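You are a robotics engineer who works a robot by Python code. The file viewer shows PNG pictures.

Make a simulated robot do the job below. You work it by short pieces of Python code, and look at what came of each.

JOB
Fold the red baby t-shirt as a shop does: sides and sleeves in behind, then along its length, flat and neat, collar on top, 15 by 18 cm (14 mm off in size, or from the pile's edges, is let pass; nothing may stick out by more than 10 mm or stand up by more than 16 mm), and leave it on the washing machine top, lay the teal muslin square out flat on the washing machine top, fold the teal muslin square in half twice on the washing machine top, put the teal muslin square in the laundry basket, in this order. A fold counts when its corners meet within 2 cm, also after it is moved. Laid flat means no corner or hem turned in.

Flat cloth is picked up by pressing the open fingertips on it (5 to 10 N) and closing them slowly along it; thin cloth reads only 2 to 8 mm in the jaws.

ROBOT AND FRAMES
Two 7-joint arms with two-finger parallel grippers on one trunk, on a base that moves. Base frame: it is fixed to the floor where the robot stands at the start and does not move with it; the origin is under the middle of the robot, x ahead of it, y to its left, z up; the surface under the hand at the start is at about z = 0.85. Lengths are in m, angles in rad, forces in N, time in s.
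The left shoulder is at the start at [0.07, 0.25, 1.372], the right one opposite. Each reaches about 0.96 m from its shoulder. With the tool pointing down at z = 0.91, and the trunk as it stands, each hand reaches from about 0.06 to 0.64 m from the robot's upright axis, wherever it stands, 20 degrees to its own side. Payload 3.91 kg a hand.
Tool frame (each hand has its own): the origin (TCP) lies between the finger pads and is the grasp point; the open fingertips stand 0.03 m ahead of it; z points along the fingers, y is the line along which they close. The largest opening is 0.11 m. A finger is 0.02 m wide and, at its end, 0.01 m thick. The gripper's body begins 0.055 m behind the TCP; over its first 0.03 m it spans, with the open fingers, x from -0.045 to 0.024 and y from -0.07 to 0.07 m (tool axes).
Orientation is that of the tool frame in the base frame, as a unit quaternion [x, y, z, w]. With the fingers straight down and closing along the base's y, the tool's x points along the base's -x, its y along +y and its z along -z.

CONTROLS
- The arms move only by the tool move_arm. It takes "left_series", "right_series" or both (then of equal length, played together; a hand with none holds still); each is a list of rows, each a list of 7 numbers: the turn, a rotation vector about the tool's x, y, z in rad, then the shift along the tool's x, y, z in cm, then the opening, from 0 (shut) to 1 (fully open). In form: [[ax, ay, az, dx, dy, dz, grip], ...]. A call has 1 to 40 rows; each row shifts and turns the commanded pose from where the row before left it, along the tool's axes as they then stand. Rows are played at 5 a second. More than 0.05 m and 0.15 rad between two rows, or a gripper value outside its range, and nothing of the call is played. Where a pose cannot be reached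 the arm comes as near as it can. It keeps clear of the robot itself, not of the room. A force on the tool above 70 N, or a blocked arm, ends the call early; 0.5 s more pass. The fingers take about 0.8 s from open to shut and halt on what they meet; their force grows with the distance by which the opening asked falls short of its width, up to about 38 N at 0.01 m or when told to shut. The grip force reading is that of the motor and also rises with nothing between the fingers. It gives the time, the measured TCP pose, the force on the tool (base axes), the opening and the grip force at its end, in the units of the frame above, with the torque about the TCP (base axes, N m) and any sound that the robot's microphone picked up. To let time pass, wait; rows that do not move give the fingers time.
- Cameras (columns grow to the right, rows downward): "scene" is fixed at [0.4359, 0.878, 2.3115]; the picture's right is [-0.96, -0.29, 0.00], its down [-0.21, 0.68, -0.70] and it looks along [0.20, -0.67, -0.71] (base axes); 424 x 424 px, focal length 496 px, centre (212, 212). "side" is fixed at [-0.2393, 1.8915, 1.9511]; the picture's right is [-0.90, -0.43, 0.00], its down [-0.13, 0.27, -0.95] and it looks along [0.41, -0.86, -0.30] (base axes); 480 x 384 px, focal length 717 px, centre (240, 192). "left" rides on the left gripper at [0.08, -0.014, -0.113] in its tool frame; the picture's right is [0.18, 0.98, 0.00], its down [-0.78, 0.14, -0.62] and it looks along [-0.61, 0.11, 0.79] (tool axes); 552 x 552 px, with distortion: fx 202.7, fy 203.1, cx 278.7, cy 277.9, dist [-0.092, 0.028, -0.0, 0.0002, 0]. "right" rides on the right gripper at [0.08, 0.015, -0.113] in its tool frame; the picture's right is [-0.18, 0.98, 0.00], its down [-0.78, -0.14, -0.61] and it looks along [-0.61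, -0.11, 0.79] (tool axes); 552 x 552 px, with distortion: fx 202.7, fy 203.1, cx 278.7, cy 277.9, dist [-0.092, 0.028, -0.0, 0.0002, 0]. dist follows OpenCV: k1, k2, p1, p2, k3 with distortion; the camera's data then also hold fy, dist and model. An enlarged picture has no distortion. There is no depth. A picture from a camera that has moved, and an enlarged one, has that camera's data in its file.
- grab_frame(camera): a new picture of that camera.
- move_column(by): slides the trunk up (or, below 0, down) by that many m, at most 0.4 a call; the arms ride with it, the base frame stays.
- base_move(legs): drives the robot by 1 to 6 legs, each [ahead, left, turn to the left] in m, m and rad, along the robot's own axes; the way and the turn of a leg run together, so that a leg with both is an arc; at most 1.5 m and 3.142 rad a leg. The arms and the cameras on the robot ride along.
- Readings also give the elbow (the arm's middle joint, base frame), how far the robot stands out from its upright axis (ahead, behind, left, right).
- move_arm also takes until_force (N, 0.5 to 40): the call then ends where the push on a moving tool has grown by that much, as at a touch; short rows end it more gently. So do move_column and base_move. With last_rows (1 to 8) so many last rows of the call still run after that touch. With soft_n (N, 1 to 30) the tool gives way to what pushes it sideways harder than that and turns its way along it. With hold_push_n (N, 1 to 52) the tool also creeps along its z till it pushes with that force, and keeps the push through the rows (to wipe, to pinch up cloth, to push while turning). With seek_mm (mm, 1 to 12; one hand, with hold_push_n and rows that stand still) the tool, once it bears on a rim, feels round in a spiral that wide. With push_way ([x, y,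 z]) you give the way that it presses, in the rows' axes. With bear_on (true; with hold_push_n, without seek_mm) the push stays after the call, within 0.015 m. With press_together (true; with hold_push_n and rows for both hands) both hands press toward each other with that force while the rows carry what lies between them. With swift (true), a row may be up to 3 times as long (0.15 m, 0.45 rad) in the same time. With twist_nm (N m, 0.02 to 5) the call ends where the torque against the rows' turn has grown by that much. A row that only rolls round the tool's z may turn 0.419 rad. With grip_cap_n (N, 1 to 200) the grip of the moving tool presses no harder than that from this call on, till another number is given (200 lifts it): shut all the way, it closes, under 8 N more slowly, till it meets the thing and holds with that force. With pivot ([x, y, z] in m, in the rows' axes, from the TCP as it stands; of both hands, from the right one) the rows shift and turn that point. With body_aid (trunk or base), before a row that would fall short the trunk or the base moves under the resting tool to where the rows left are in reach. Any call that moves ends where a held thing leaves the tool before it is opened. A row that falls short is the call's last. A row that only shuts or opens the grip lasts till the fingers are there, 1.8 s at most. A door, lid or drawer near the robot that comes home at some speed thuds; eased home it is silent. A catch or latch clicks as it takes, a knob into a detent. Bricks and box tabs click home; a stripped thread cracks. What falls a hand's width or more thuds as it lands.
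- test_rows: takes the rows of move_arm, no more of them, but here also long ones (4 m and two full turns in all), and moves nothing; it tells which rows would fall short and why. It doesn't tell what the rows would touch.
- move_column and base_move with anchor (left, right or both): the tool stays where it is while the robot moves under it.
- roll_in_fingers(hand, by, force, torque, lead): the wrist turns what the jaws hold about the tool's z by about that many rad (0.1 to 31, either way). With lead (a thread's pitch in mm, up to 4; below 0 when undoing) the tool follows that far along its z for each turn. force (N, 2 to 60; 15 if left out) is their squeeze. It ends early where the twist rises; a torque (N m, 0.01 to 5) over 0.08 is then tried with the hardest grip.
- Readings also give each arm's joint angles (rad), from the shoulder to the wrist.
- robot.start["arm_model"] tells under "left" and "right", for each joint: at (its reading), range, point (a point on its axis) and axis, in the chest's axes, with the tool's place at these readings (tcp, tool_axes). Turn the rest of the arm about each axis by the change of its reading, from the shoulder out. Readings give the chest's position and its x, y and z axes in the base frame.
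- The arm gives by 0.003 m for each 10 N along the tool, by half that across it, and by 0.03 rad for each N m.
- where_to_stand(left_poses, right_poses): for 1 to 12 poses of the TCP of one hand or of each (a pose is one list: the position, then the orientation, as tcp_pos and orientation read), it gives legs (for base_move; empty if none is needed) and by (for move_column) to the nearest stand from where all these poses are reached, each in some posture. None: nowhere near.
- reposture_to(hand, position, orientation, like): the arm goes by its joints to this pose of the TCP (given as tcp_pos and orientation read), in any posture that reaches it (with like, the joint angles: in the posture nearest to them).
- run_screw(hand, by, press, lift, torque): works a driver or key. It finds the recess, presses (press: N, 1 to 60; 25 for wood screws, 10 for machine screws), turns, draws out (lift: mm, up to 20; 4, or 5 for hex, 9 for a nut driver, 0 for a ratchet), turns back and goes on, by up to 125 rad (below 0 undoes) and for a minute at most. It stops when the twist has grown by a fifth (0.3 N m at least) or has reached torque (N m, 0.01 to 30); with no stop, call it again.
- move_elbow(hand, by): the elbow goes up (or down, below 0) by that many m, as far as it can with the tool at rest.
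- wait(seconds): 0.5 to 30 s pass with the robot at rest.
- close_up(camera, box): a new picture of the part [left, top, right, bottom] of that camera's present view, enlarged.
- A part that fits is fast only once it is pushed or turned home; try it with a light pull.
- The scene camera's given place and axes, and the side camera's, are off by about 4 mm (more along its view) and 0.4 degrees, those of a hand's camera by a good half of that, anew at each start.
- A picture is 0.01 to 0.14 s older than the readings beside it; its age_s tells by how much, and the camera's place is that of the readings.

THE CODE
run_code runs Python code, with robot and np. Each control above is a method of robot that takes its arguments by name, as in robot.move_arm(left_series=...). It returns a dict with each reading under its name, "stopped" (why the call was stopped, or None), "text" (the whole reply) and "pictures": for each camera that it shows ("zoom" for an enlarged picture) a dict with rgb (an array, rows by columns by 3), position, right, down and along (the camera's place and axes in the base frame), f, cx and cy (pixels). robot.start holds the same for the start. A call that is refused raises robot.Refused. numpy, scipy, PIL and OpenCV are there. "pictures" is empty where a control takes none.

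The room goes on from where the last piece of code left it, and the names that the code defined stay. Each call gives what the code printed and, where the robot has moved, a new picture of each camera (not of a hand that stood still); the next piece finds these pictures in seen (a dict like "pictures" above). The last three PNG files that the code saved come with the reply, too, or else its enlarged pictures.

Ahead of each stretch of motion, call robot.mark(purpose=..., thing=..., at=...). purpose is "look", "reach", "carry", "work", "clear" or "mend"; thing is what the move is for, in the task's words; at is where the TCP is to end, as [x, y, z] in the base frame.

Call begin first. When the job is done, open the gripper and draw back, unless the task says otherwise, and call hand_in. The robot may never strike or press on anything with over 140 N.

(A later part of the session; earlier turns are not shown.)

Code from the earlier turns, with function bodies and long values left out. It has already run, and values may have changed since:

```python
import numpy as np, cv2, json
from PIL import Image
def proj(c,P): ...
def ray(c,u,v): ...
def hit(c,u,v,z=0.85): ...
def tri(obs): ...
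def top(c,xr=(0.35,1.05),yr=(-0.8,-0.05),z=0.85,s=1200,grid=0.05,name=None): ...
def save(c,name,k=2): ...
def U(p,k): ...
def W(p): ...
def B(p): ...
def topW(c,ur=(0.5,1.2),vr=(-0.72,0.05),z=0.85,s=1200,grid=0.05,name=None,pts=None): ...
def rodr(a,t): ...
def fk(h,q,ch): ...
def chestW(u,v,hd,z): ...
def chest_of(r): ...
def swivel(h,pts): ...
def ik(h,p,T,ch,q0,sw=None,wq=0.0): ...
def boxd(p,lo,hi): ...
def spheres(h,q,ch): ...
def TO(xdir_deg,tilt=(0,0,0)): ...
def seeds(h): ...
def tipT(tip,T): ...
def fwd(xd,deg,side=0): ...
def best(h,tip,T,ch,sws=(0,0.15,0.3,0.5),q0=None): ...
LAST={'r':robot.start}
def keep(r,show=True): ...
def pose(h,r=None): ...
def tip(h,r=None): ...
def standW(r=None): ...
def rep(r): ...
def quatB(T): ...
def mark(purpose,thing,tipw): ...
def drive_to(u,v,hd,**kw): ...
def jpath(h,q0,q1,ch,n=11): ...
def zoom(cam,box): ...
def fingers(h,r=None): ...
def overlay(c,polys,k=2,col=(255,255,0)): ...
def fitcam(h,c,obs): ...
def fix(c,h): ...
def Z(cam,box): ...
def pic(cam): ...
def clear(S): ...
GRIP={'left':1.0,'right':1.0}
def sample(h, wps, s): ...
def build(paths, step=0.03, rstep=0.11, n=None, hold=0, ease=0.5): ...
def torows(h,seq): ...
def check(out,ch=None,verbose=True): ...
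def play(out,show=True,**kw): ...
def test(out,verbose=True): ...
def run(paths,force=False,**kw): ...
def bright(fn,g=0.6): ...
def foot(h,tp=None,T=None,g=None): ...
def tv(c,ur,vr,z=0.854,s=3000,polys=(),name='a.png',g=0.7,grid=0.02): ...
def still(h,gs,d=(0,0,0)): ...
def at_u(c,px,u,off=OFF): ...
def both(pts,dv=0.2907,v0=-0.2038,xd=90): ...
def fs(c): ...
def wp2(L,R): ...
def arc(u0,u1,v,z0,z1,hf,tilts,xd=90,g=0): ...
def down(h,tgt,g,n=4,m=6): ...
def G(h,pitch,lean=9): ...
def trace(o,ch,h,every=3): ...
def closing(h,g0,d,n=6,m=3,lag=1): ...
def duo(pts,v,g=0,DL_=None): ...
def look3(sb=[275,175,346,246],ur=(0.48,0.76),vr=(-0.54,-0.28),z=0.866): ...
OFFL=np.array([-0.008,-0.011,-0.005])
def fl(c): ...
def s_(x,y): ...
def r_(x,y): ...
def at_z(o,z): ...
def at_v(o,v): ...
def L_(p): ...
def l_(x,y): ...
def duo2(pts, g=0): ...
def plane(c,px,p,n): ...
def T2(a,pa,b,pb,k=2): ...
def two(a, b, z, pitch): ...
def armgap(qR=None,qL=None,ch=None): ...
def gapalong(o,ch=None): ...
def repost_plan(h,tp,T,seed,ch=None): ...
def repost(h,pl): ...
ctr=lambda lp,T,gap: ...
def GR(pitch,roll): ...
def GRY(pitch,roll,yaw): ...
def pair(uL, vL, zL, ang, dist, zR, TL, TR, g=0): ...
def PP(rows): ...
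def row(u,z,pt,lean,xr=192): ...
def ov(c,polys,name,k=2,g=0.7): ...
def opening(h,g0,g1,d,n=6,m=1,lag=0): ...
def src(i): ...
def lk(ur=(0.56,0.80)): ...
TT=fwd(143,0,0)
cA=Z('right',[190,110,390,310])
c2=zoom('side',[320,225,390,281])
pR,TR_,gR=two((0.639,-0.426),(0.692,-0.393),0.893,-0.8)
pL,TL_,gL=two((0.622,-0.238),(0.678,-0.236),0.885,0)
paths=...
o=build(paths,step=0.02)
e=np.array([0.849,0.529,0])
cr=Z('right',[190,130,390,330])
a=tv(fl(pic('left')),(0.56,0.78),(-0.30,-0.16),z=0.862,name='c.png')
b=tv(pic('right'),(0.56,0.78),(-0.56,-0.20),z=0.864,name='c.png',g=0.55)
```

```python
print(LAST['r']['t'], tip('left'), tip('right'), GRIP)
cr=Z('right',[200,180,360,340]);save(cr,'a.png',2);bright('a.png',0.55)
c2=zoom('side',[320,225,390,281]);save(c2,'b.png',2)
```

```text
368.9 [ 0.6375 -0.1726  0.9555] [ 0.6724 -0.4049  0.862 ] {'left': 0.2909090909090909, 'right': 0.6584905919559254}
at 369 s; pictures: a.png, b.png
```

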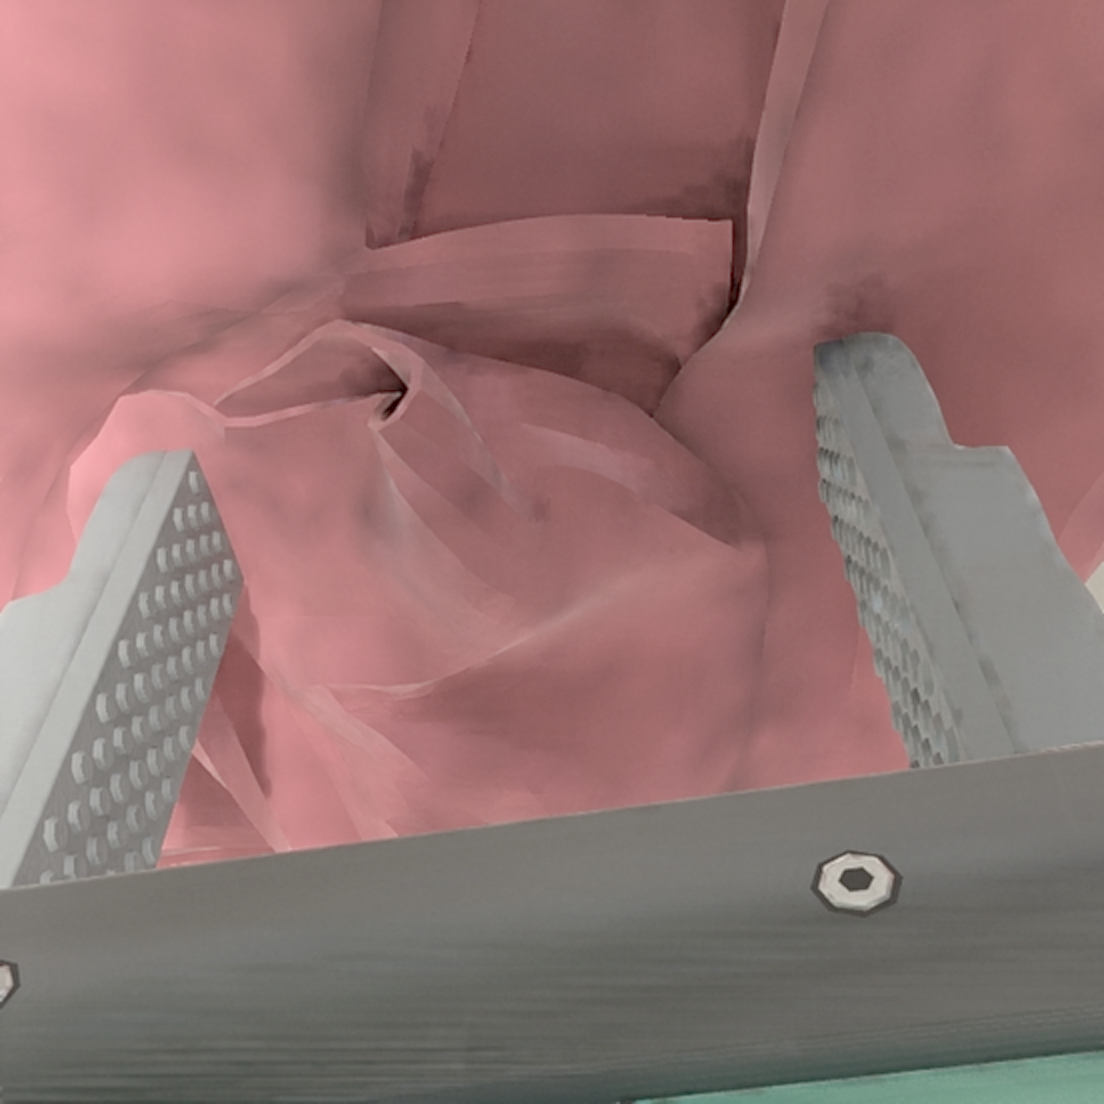

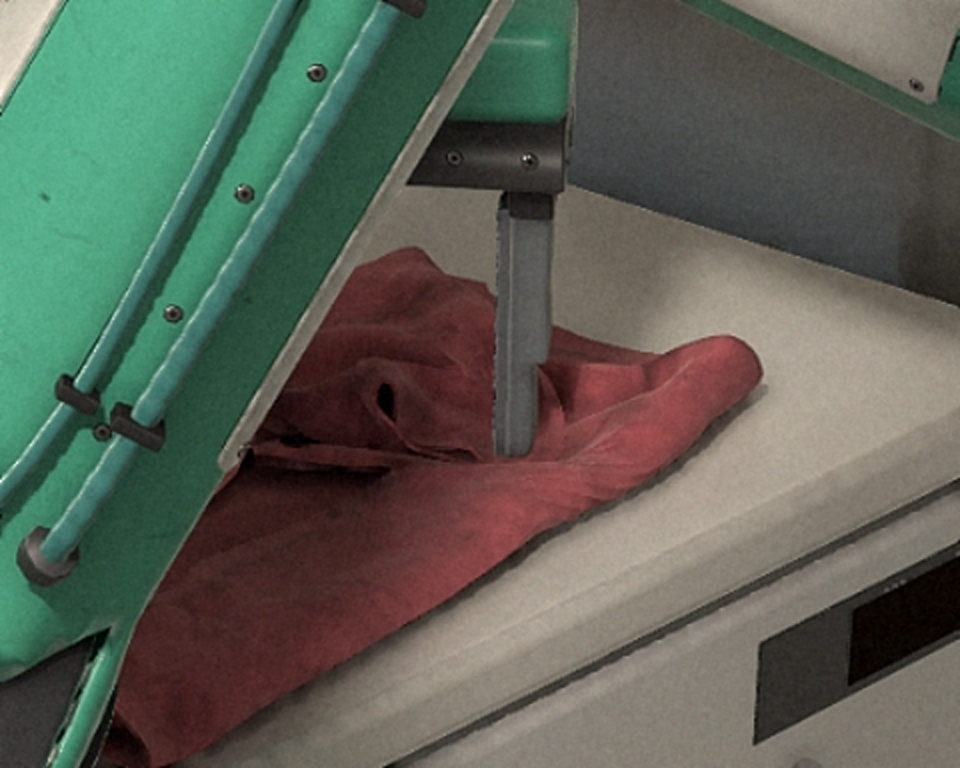

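```python
tr=tip('right')
r=run({'right':[(tr+[0,0,0.025],None,None),((0.664,-0.422,0.925),fwd(124,6),0.05)]},step=0.015)
cA=Z('right',[190,110,390,310]);save(cA,'a.png',2);bright('a.png',0.55)
c2=zoom('side',[320,225,390,281]);save(c2,'b.png',2);cS=fs(c2)
a=tv(fl(pic('left')),(0.56,0.78),(-0.30,-0.16),z=0.862,name='c.png');b=tv(pic('right'),(0.56,0.78),(-0.56,-0.20),z=0.868,name='c.png',g=0.55);Image.fromarray(np.hstack([a,b])).save('c.png')
```

```text
chk right 6 err 0.0000 marg [1.15 0.38 2.43 0.49 2.85 0.08 1.84] end sw 0.03 {}
t 370.5 stopped None stand [ 0.2101 -0.2248  0.0236  1.4019]
  left tip [ 0.6375 -0.1727  0.9554] z [ 0.28  0.   -0.96] x [-0.  1.  0.] F [0.1 0.6 0.7] gap 0.0325 gf 0.1
     q [ 0.35  0.3  -0.98  2.06  0.23 -1.82 -0.54] elb [0.411 0.136 1.043] sw 0.55 {}
  right tip [ 0.6636 -0.4224  0.9228] z [ 0.11  0.   -0.99] x [-0.56  0.83 -0.06] F [ 0.3 -0.1  0.1] gap 0.0502 gf 0.1
     q [-0.02  0.02 -0.12  2.03 -0.   -1.9   1.13] elb [ 0.297 -0.475  1.002] sw 0.02 {'wall': 0.075}
at 371 s; pictures: scene, right, side, a.png, b.png, c.png
```

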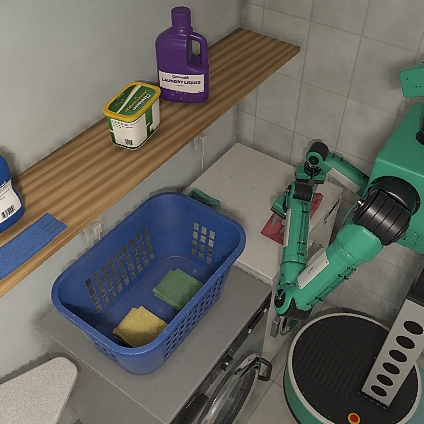

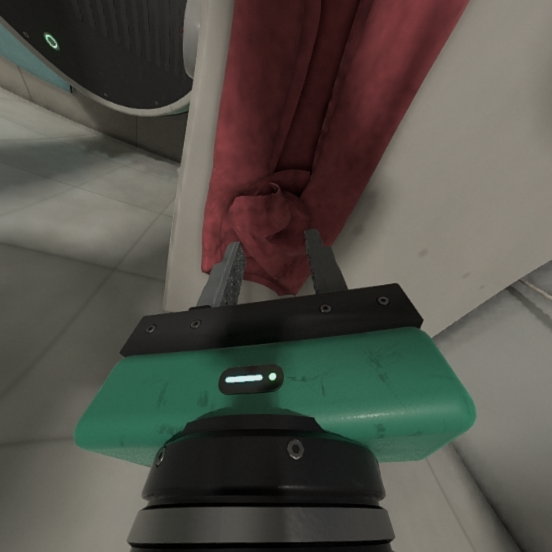

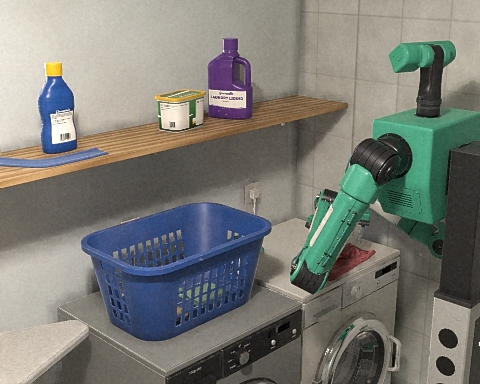

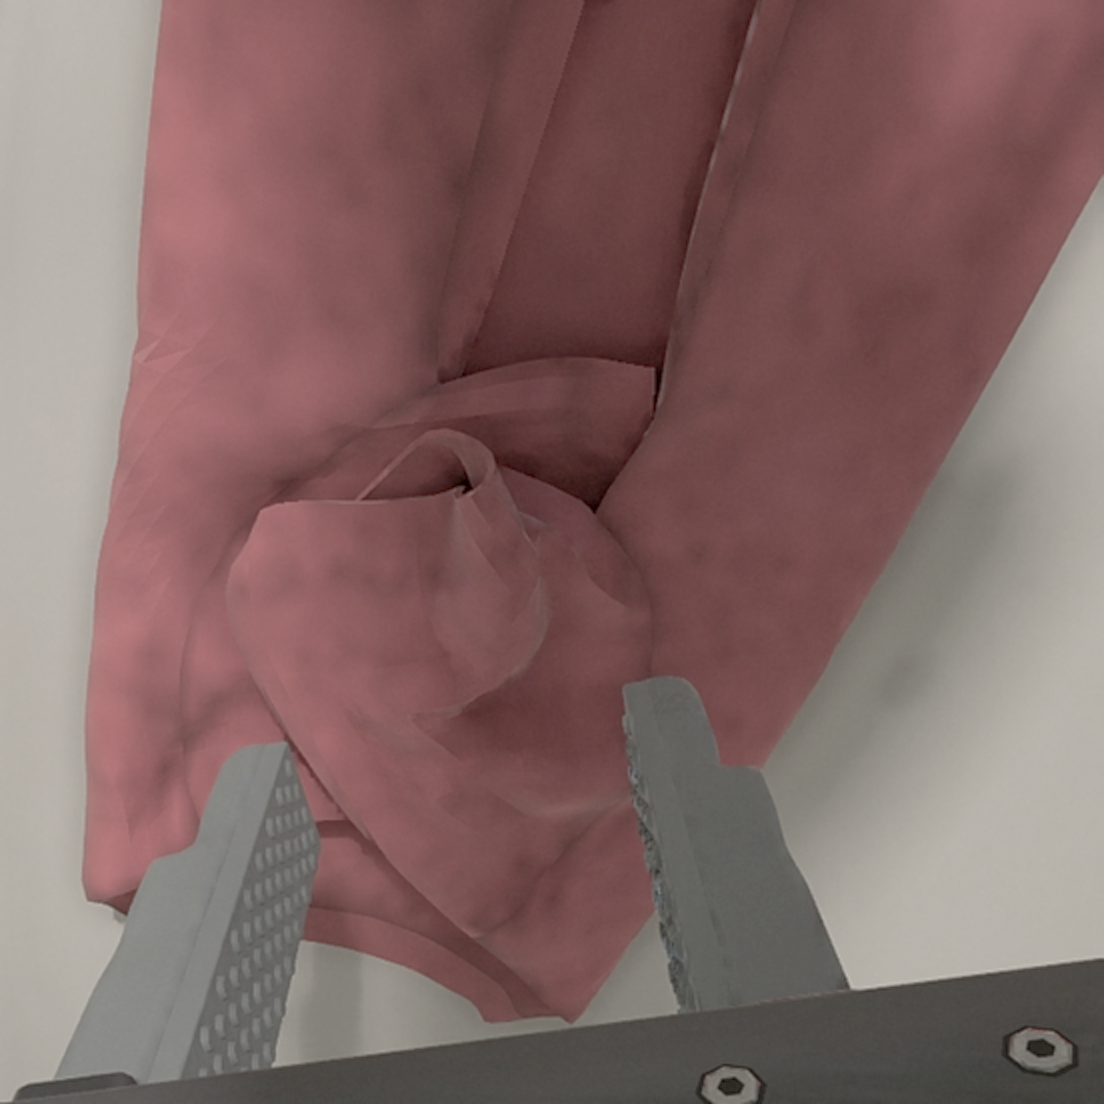

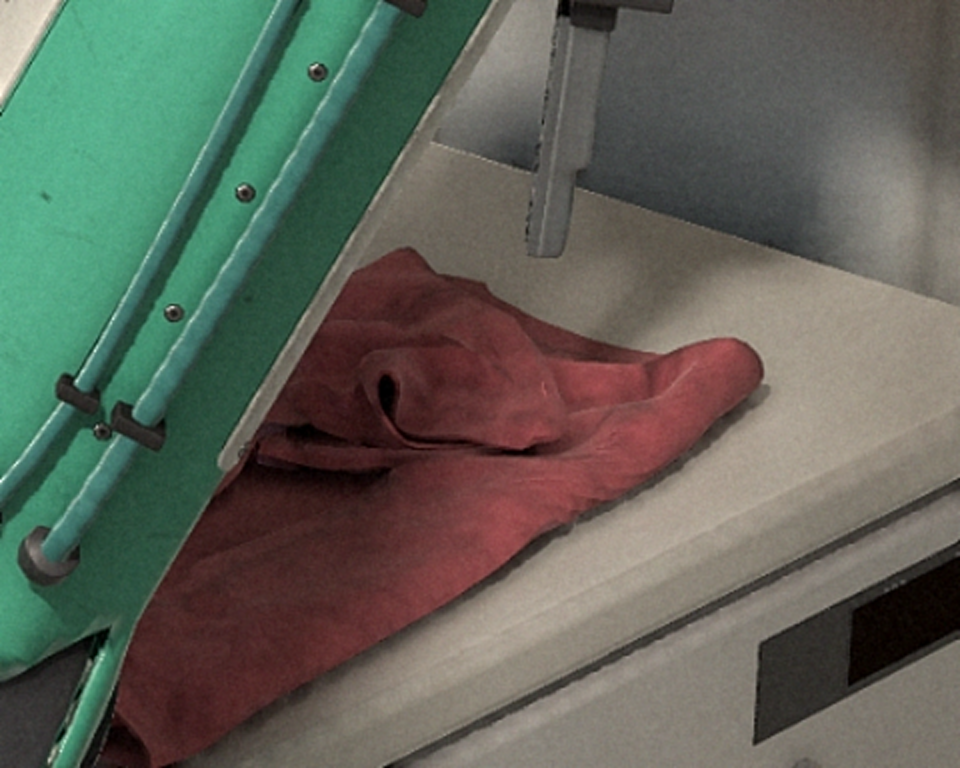

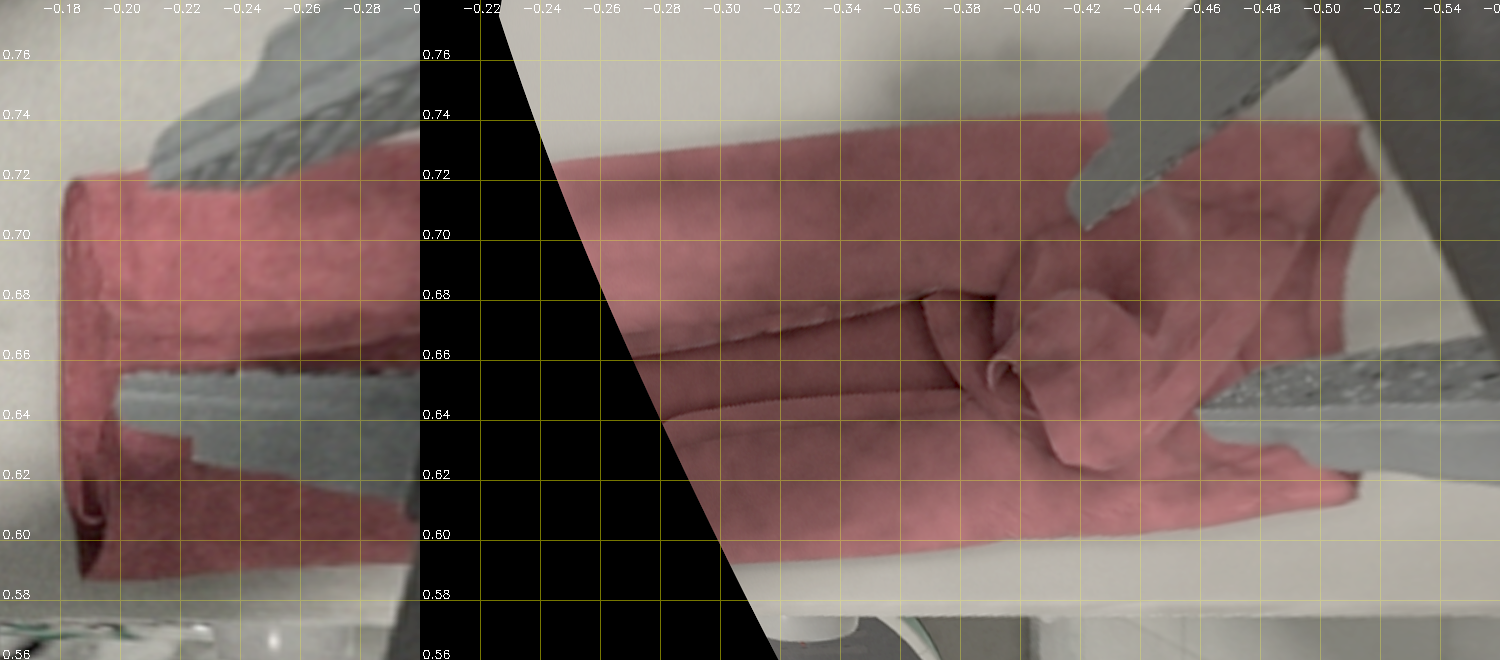

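```python
print(T2(cA,(480,490),cS,(385,374)),T2(cA,(232,590),cS,(560,435)),T2(cA,(360,580),cS,(490,400)))
TT=fwd(115,0,4)
r=run({'right':[((0.652,-0.418,0.900),fwd(118,1,3),0.012),((0.652,-0.413,0.882),TT,0.008),((0.657,-0.395,0.878),TT,0.008),((0.661,-0.382,0.873),TT,0.008)]},step=0.010)
cr=Z('right',[200,150,360,310]);save(cr,'a.png',1.7);bright('a.png',0.55)
c2=zoom('side',[320,225,390,281]);save(c2,'b.png',2)
```

```text
(array([ 0.6562, -0.3926,  0.8868]), 1.6) (array([ 0.6244, -0.4331,  0.8651]), 2.6) (array([ 0.6429, -0.4204,  0.8742]), 7.2)
 chk right 10 err 0.0000 marg [1.13 0.31 2.45 0.5  2.84 0.09 1.75] end sw -0.11 {}
t 372.9 stopped None stand [ 0.2101 -0.2248  0.0236  1.4019]
  left tip [ 0.6377 -0.1724  0.9553] z [ 0.28  0.   -0.96] x [-0.  1.  0.] F [-0.3  0.5  0.6] gap 0.0325 gf 0.1
     q [ 0.35  0.3  -0.98  2.06  0.23 -1.82 -0.54] elb [0.411 0.136 1.043] sw 0.55 {}
  right tip [ 0.6618 -0.3815  0.8736] z [-0.    0.07 -1.  ] x [-0.41  0.91  0.06] F [-0.1  0.4 -0.3] gap 0.0078 gf 0.0
     q [-0.   -0.1  -0.09  1.87 -0.03 -1.86  1.25] elb [ 0.301 -0.43   1.004] sw -0.12 {}
at 373 s; pictures: scene, right, side, a.png, b.png
```

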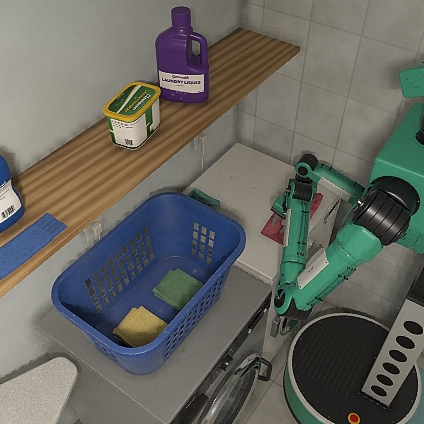

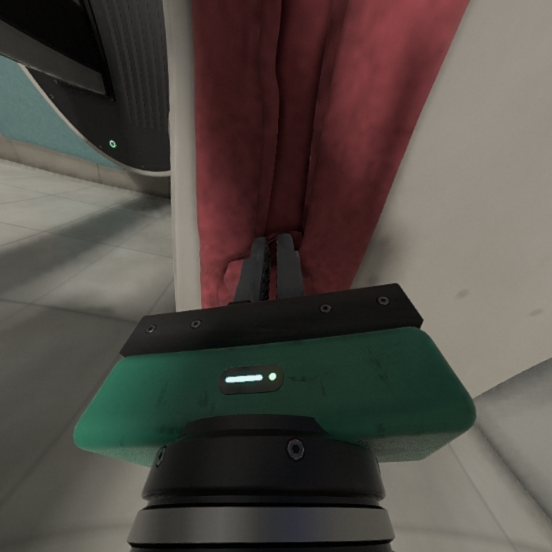

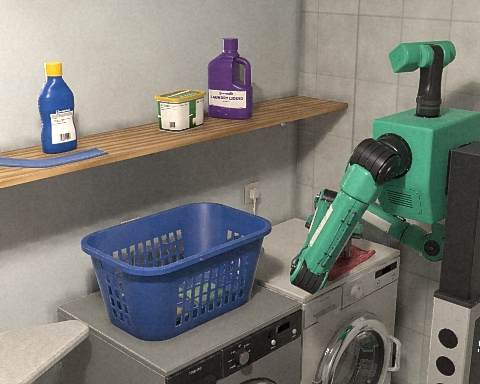

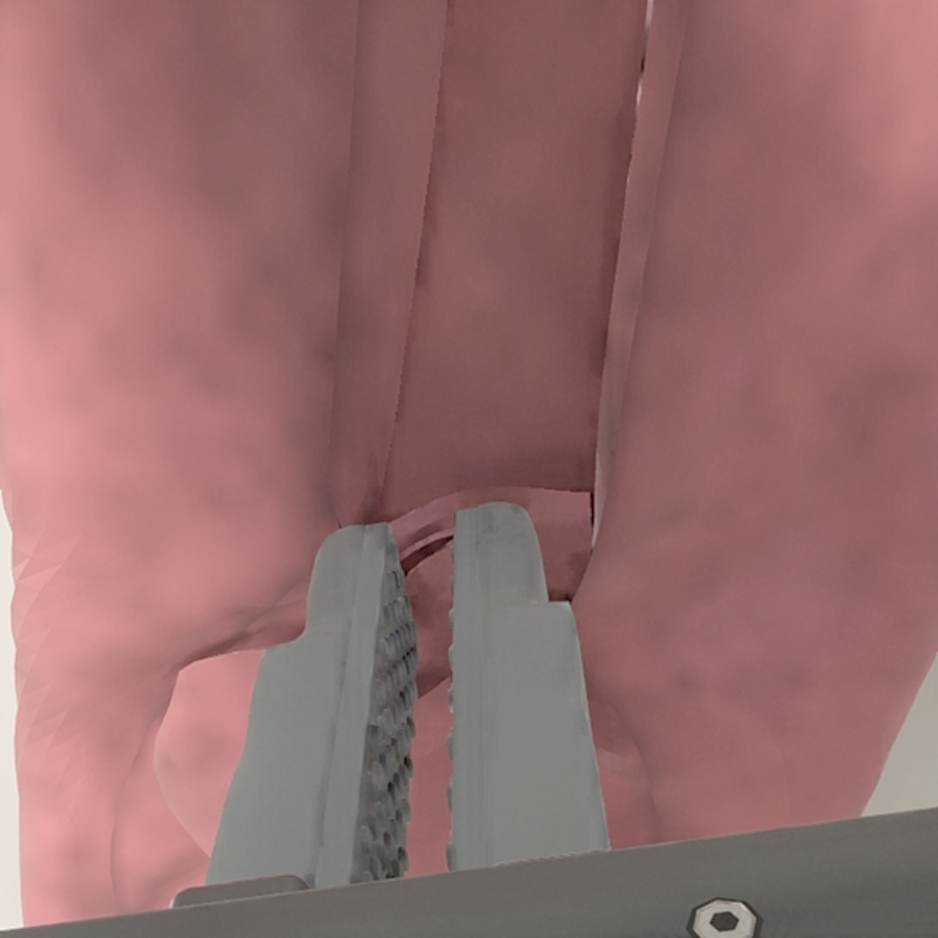

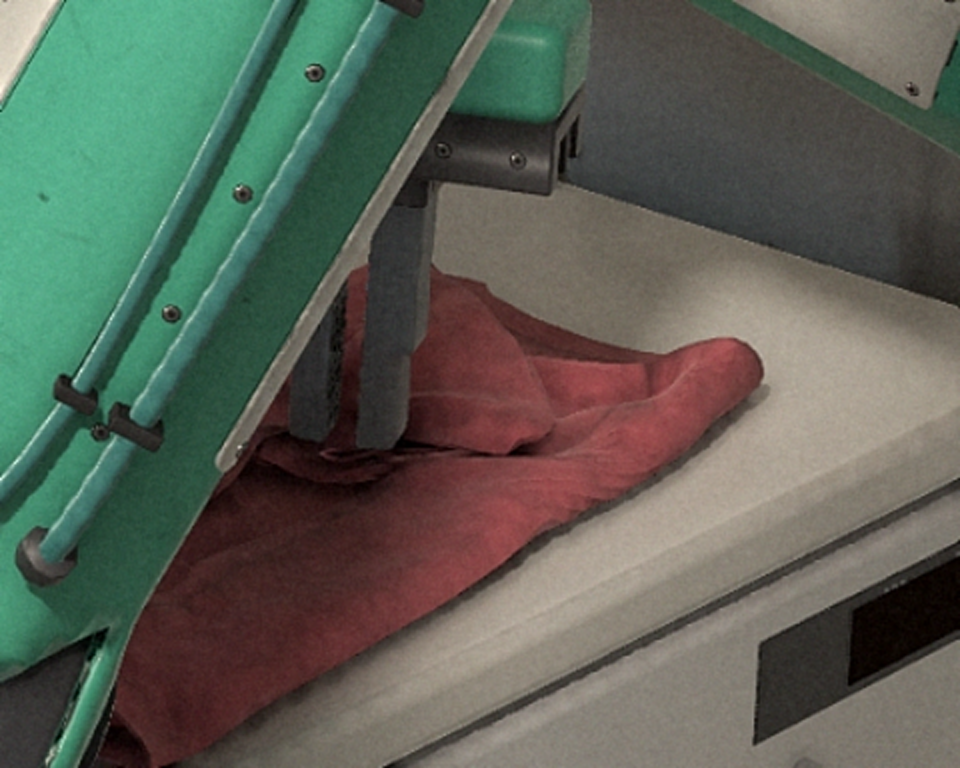

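```python
pR,TR_,gR=two((0.634,-0.474),(0.712,-0.474),0.892,0)
pL,TL_,gL=two((0.620,-0.252),(0.680,-0.254),0.886,0)
tr=tip('right')
paths={'left':[(L_((0.642,-0.18,0.945)),fwd(90,11),0.036),(L_((0.648,-0.225,0.912)),fwd(90,4),0.046),(L_(pL),TL_,gL)],
       'right':[(tr+[0,0,0.026],None,0.012),((0.668,-0.44,0.912),fwd(100,2),0.05),(pR,TR_,gR)]}
o=build(paths,step=0.022);print(check(o),test(o,False),gapalong(o))
if gapalong(o).min()>0.02:
    r=play(o)
    cr=Z('right',[170,90,400,320]);ov(cr,foot('right',np.r_[tip('right')[:2],0.868]),'a.png',1.8,0.55)
    c2=zoom('side',[320,225,390,281]);save(c2,'b.png',2)
    a=tv(fl(pic('left')),(0.56,0.78),(-0.30,-0.16),z=0.862,polys=[[np.array(p)-OFFL for p in P] for P in foot('left')],name='c.png');b=tv(pic('right'),(0.56,0.78),(-0.56,-0.28),z=0.866,polys=foot('right'),name='c.png',g=0.55);Image.fromarray(np.hstack([a,b])).save('c.png')
```

```text
chk left 7 err 0.0000 marg [1.5  0.46 1.58 0.5  2.49 0.16 2.4 ] end sw 0.43 {}
 chk right 7 err 0.0000 marg [1.16 0.29 2.45 0.56 2.76 0.06 1.55] end sw -0.12 {}
True True [0.052 0.037 0.033 0.041 0.043 0.046 0.048]
t 374.8 stopped None stand [ 0.2101 -0.2248  0.0236  1.4022]
  left tip [ 0.6412 -0.2643  0.8803] z [ 0.  0. -1.] x [0.03 1.   0.  ] F [0.  0.5 0.5] gap 0.0496 gf 0.1
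     q [ 0.4   0.06 -0.99  1.63  0.37 -1.79 -0.6 ] elb [0.438 0.041 1.038] sw 0.44 {}
  right tip [ 0.6725 -0.4744  0.8912] z [-0.  0. -1.] x [-0.01  1.    0.  ] F [-0.3  0.5 -0.4] gap 0.0676 gf 0.1
     q [ 0.04 -0.09  0.11  1.9  -0.1  -1.92  1.45] elb [ 0.317 -0.436  1.005] sw -0.12 {'wall': 0.079}
at 375 s; pictures: scene, right, left, side, a.png, b.png, c.png
```

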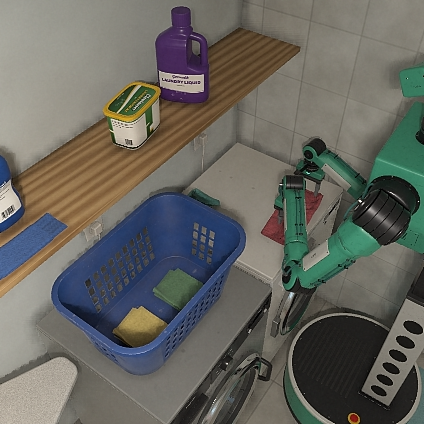

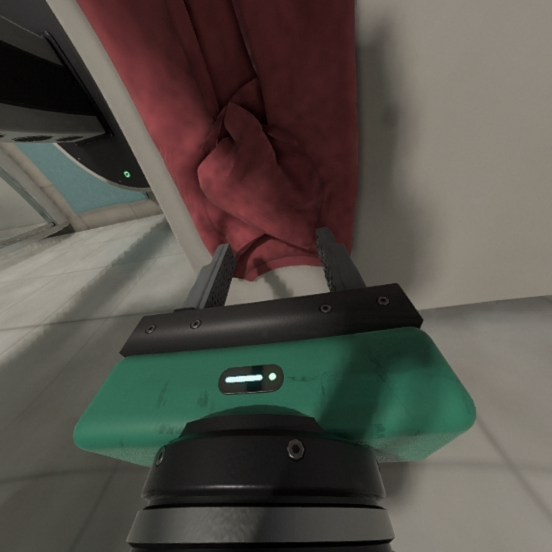

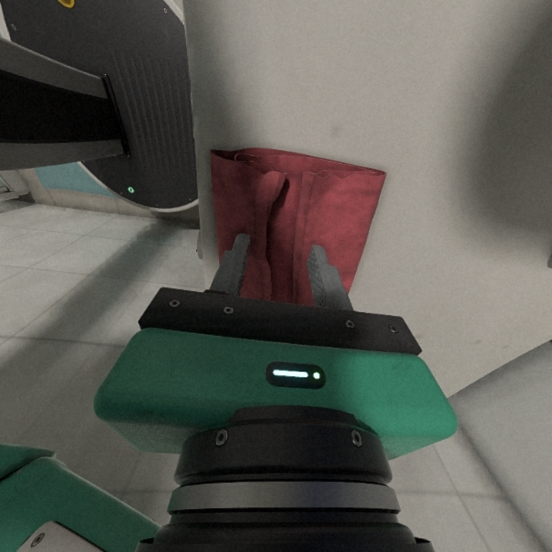

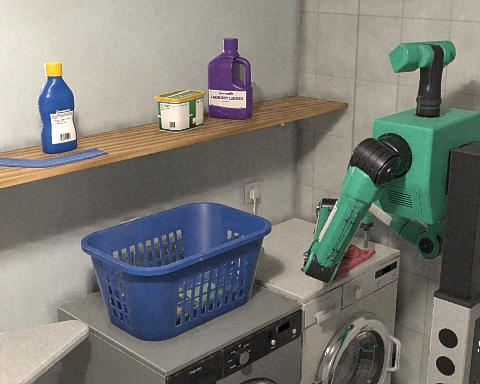

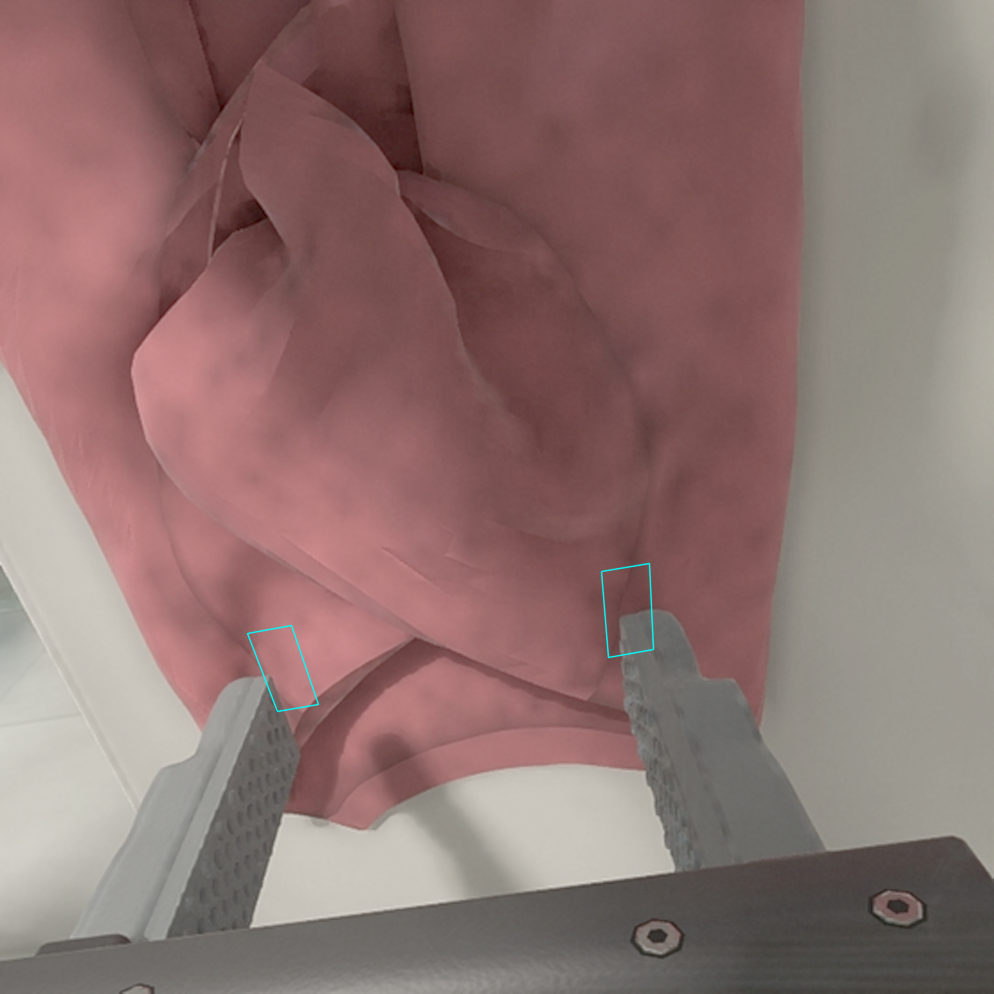

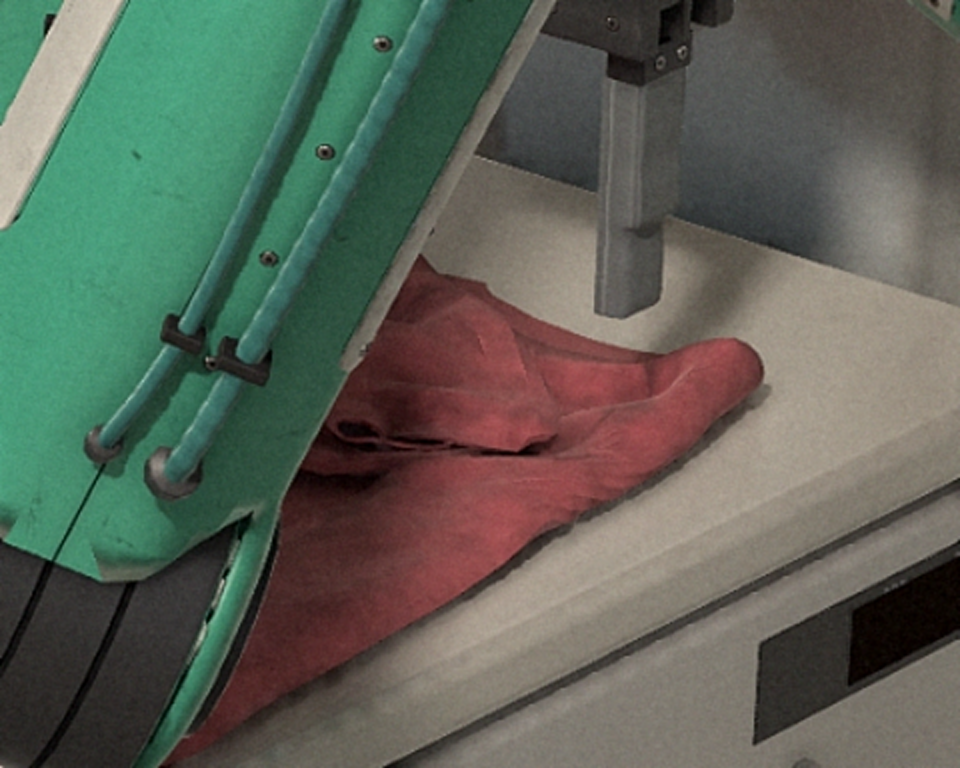

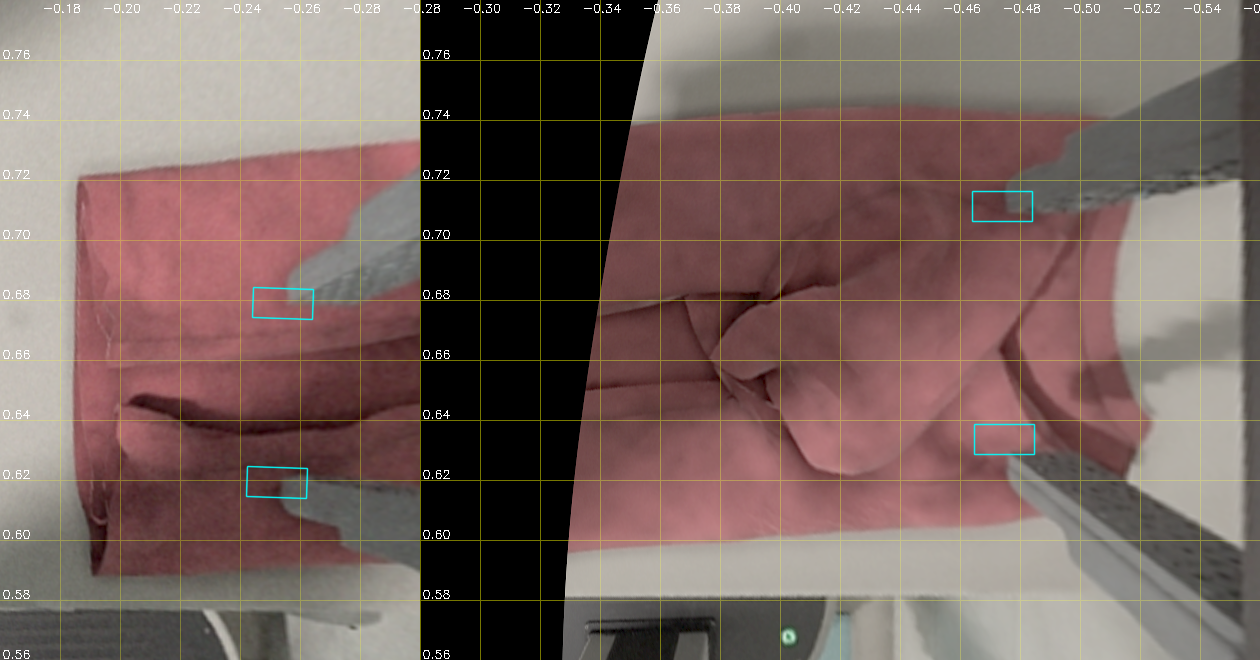

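```python
tl,tr=tip('left'),tip('right')
r=run({'left':[((tl[0]+0.001,tl[1]+0.012,0.8565),TL_,gL)],'right':[((tr[0],tr[1]-0.001,0.862),TR_,gR)]},step=0.014,show=False)
r=play({'left':still('left',[gL]*5),'right':still('right',[gR]*5)},hold_push_n=5,show=False)
r=play({'left':opening('left',gL,gL+0.022,(0.003,0,0),n=5),'right':opening('right',gR,gR+0.020,(0.001,0,0),n=5)},hold_push_n=5)
a=tv(fl(pic('left')),(0.56,0.78),(-0.30,-0.16),z=0.859,name='c.png');b=tv(pic('right'),(0.56,0.78),(-0.56,-0.30),z=0.862,name='c.png',g=0.55);Image.fromarray(np.hstack([a,b])).save('c.png')
c=zoom('scene',[240,150,345,255]);tv(fs(c),(0.55,0.82),(-0.58,-0.14),z=0.860,s=2400,name='b.png');
```

```text
chk left 3 err 0.0000 marg [1.54 0.47 1.57 0.9  2.49 0.24 2.38] end sw 0.45 {}
 chk right 3 err 0.0000 marg [1.18 0.31 2.45 0.65 2.77 0.11 1.54] end sw -0.12 {}
t 378.7 stopped None stand [ 0.2101 -0.2248  0.0236  1.402 ]
  left tip [ 0.6447 -0.2526  0.854 ] z [-0. -0. -1.] x [ 0.04  1.   -0.  ] F [-0.9  0.1  4.9] gap 0.0716 gf 0.0
     q [ 0.39  0.09 -0.99  1.59  0.38 -1.72 -0.63] elb [0.433 0.051 1.036] sw 0.46 {'top': 0.076}
  right tip [ 0.6739 -0.4753  0.8592] z [ 0.  0. -1.] x [0. 1. 0.] F [-1.2  1.1  4.7] gap 0.0879 gf 0.1
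     q [ 0.02 -0.1   0.12  1.82 -0.1  -1.83  1.45] elb [ 0.31  -0.435  1.004] sw -0.13 {}
at 379 s; pictures: scene, right, left, side, c.png, b.png
```

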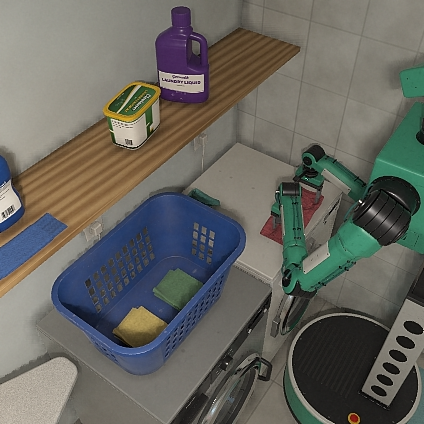

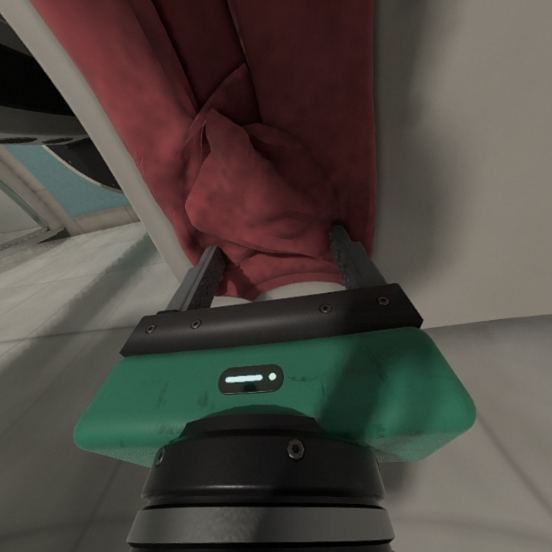

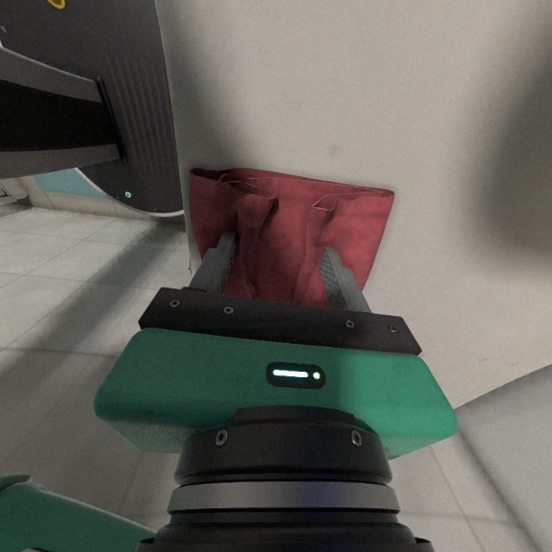

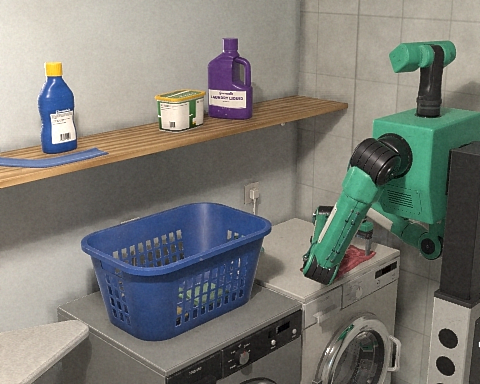

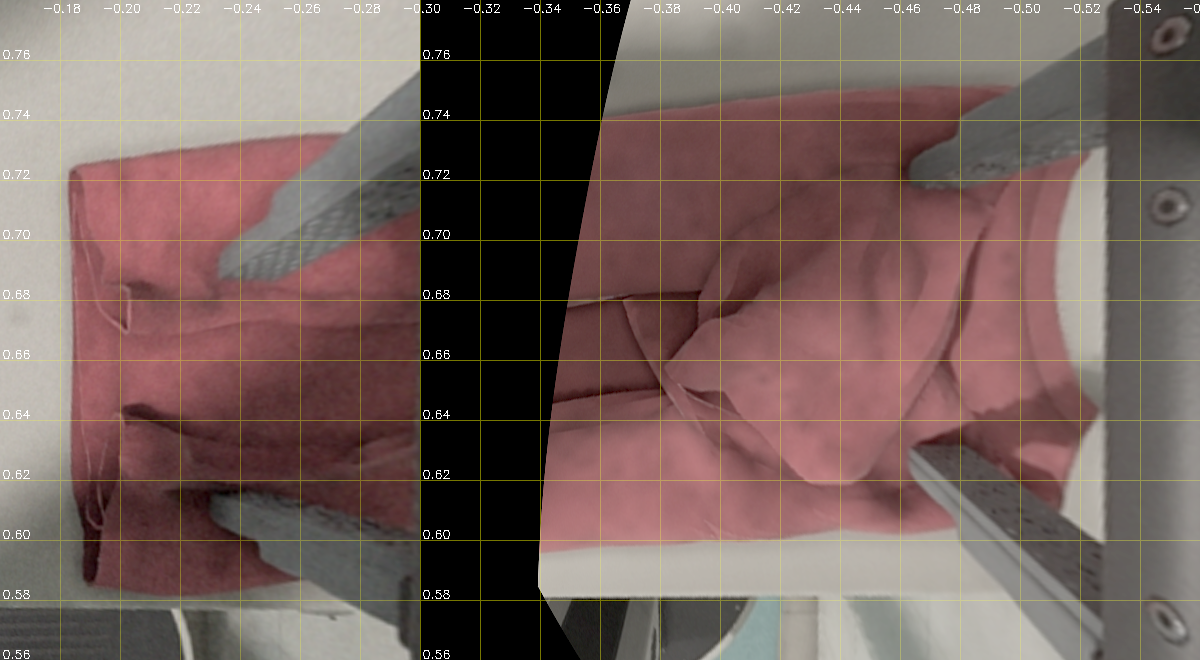

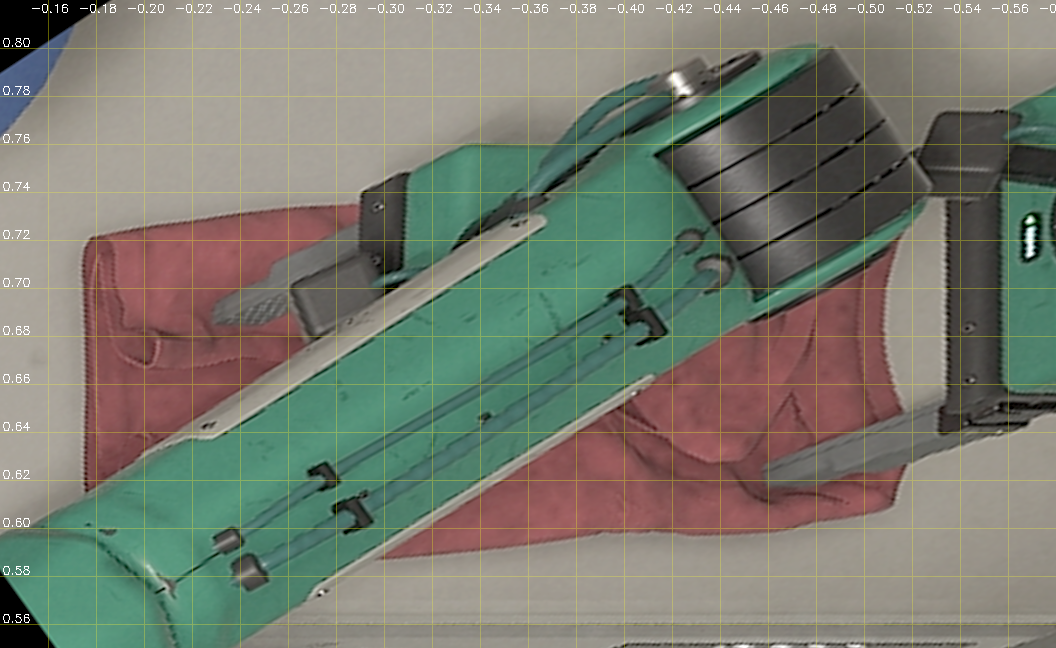

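```python
tl,tr=tip('left'),tip('right')
mark('reach','red baby t-shirt',(0.667,-0.348,0.862))
paths={'left':[(tl+[0,0,0.026],None,None),((0.64,-0.19,0.915),fwd(90,10,-4),0.05),((0.635,-0.085,0.915),G('left',22,10),0.032)],
       'right':[(tr+[0,0,0.026],None,None),((0.672,-0.465,0.915),fwd(98,4),0.084),((0.67,-0.43,0.94),fwd(115,9),0.082)]}
r=run(paths,step=0.025)
pl=repost_plan('right',(0.667,-0.348,0.935),fwd(275,9),[0.0,0.0,-0.3,2.0,0,-1.9,-1.5])
c=zoom('scene',[240,150,345,255]);save(c,'a.png',2);tv(fs(c),(0.55,0.82),(-0.58,-0.14),z=0.860,s=2400,name='b.png');
c2=zoom('side',[290,218,390,298]);save(c2,'c.png',2)
```

```text
chk left 10 err 0.0000 marg [1.31 0.48 1.58 0.39 2.48 0.22 2.35] end sw 0.77 {'basket': 0.054}
 chk right 10 err 0.0000 marg [1.15 0.31 2.45 0.45 2.76 0.09 1.55] end sw -0.03 {}
t 382.5 stopped None stand [ 0.2101 -0.2248  0.0236  1.4024]
  left tip [ 0.6349 -0.0851  0.9137] z [ 0.37 -0.18 -0.91] x [ 0.07  0.98 -0.16] F [-0.4  0.6  0.8] gap 0.0313 gf 0.0
     q [ 0.16  0.62 -0.84  2.13  0.32 -1.36 -0.64] elb [0.333 0.249 1.074] sw 0.78 {'basket': 0.056}
  right tip [ 0.67   -0.4288  0.9386] z [ 0.15  0.   -0.99] x [-0.42  0.91 -0.06] F [-0.2 -0.3 -0.6] gap 0.0824 gf 0.1
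     q [-0.01 -0.03 -0.07  2.07 -0.04 -1.9   1.21] elb [ 0.298 -0.458  1.003] sw -0.03 {}
[ 0.01 -0.04 -0.29  2.01 -0.09 -1.89 -1.38] e 0.0 sw -0.04 {'wall': 0.08, 'shelf': 0.258, 'basket': 0.327, 'top': 0.147, 'back': 0.39}
[[ 0.667 -0.428  0.94 ]
 [ 0.668 -0.417  0.939]
 [ 0.669 -0.405  0.938]
 [ 0.669 -0.394  0.938]
 [ 0.669 -0.382  0.937]
 [ 0.669 -0.371  0.936]
 [ 0.668 -0.359  0.936]
 [ 0.667 -0.348  0.935]]
at 383 s; pictures: scene, right, left, side, a.png, b.png, c.png
```

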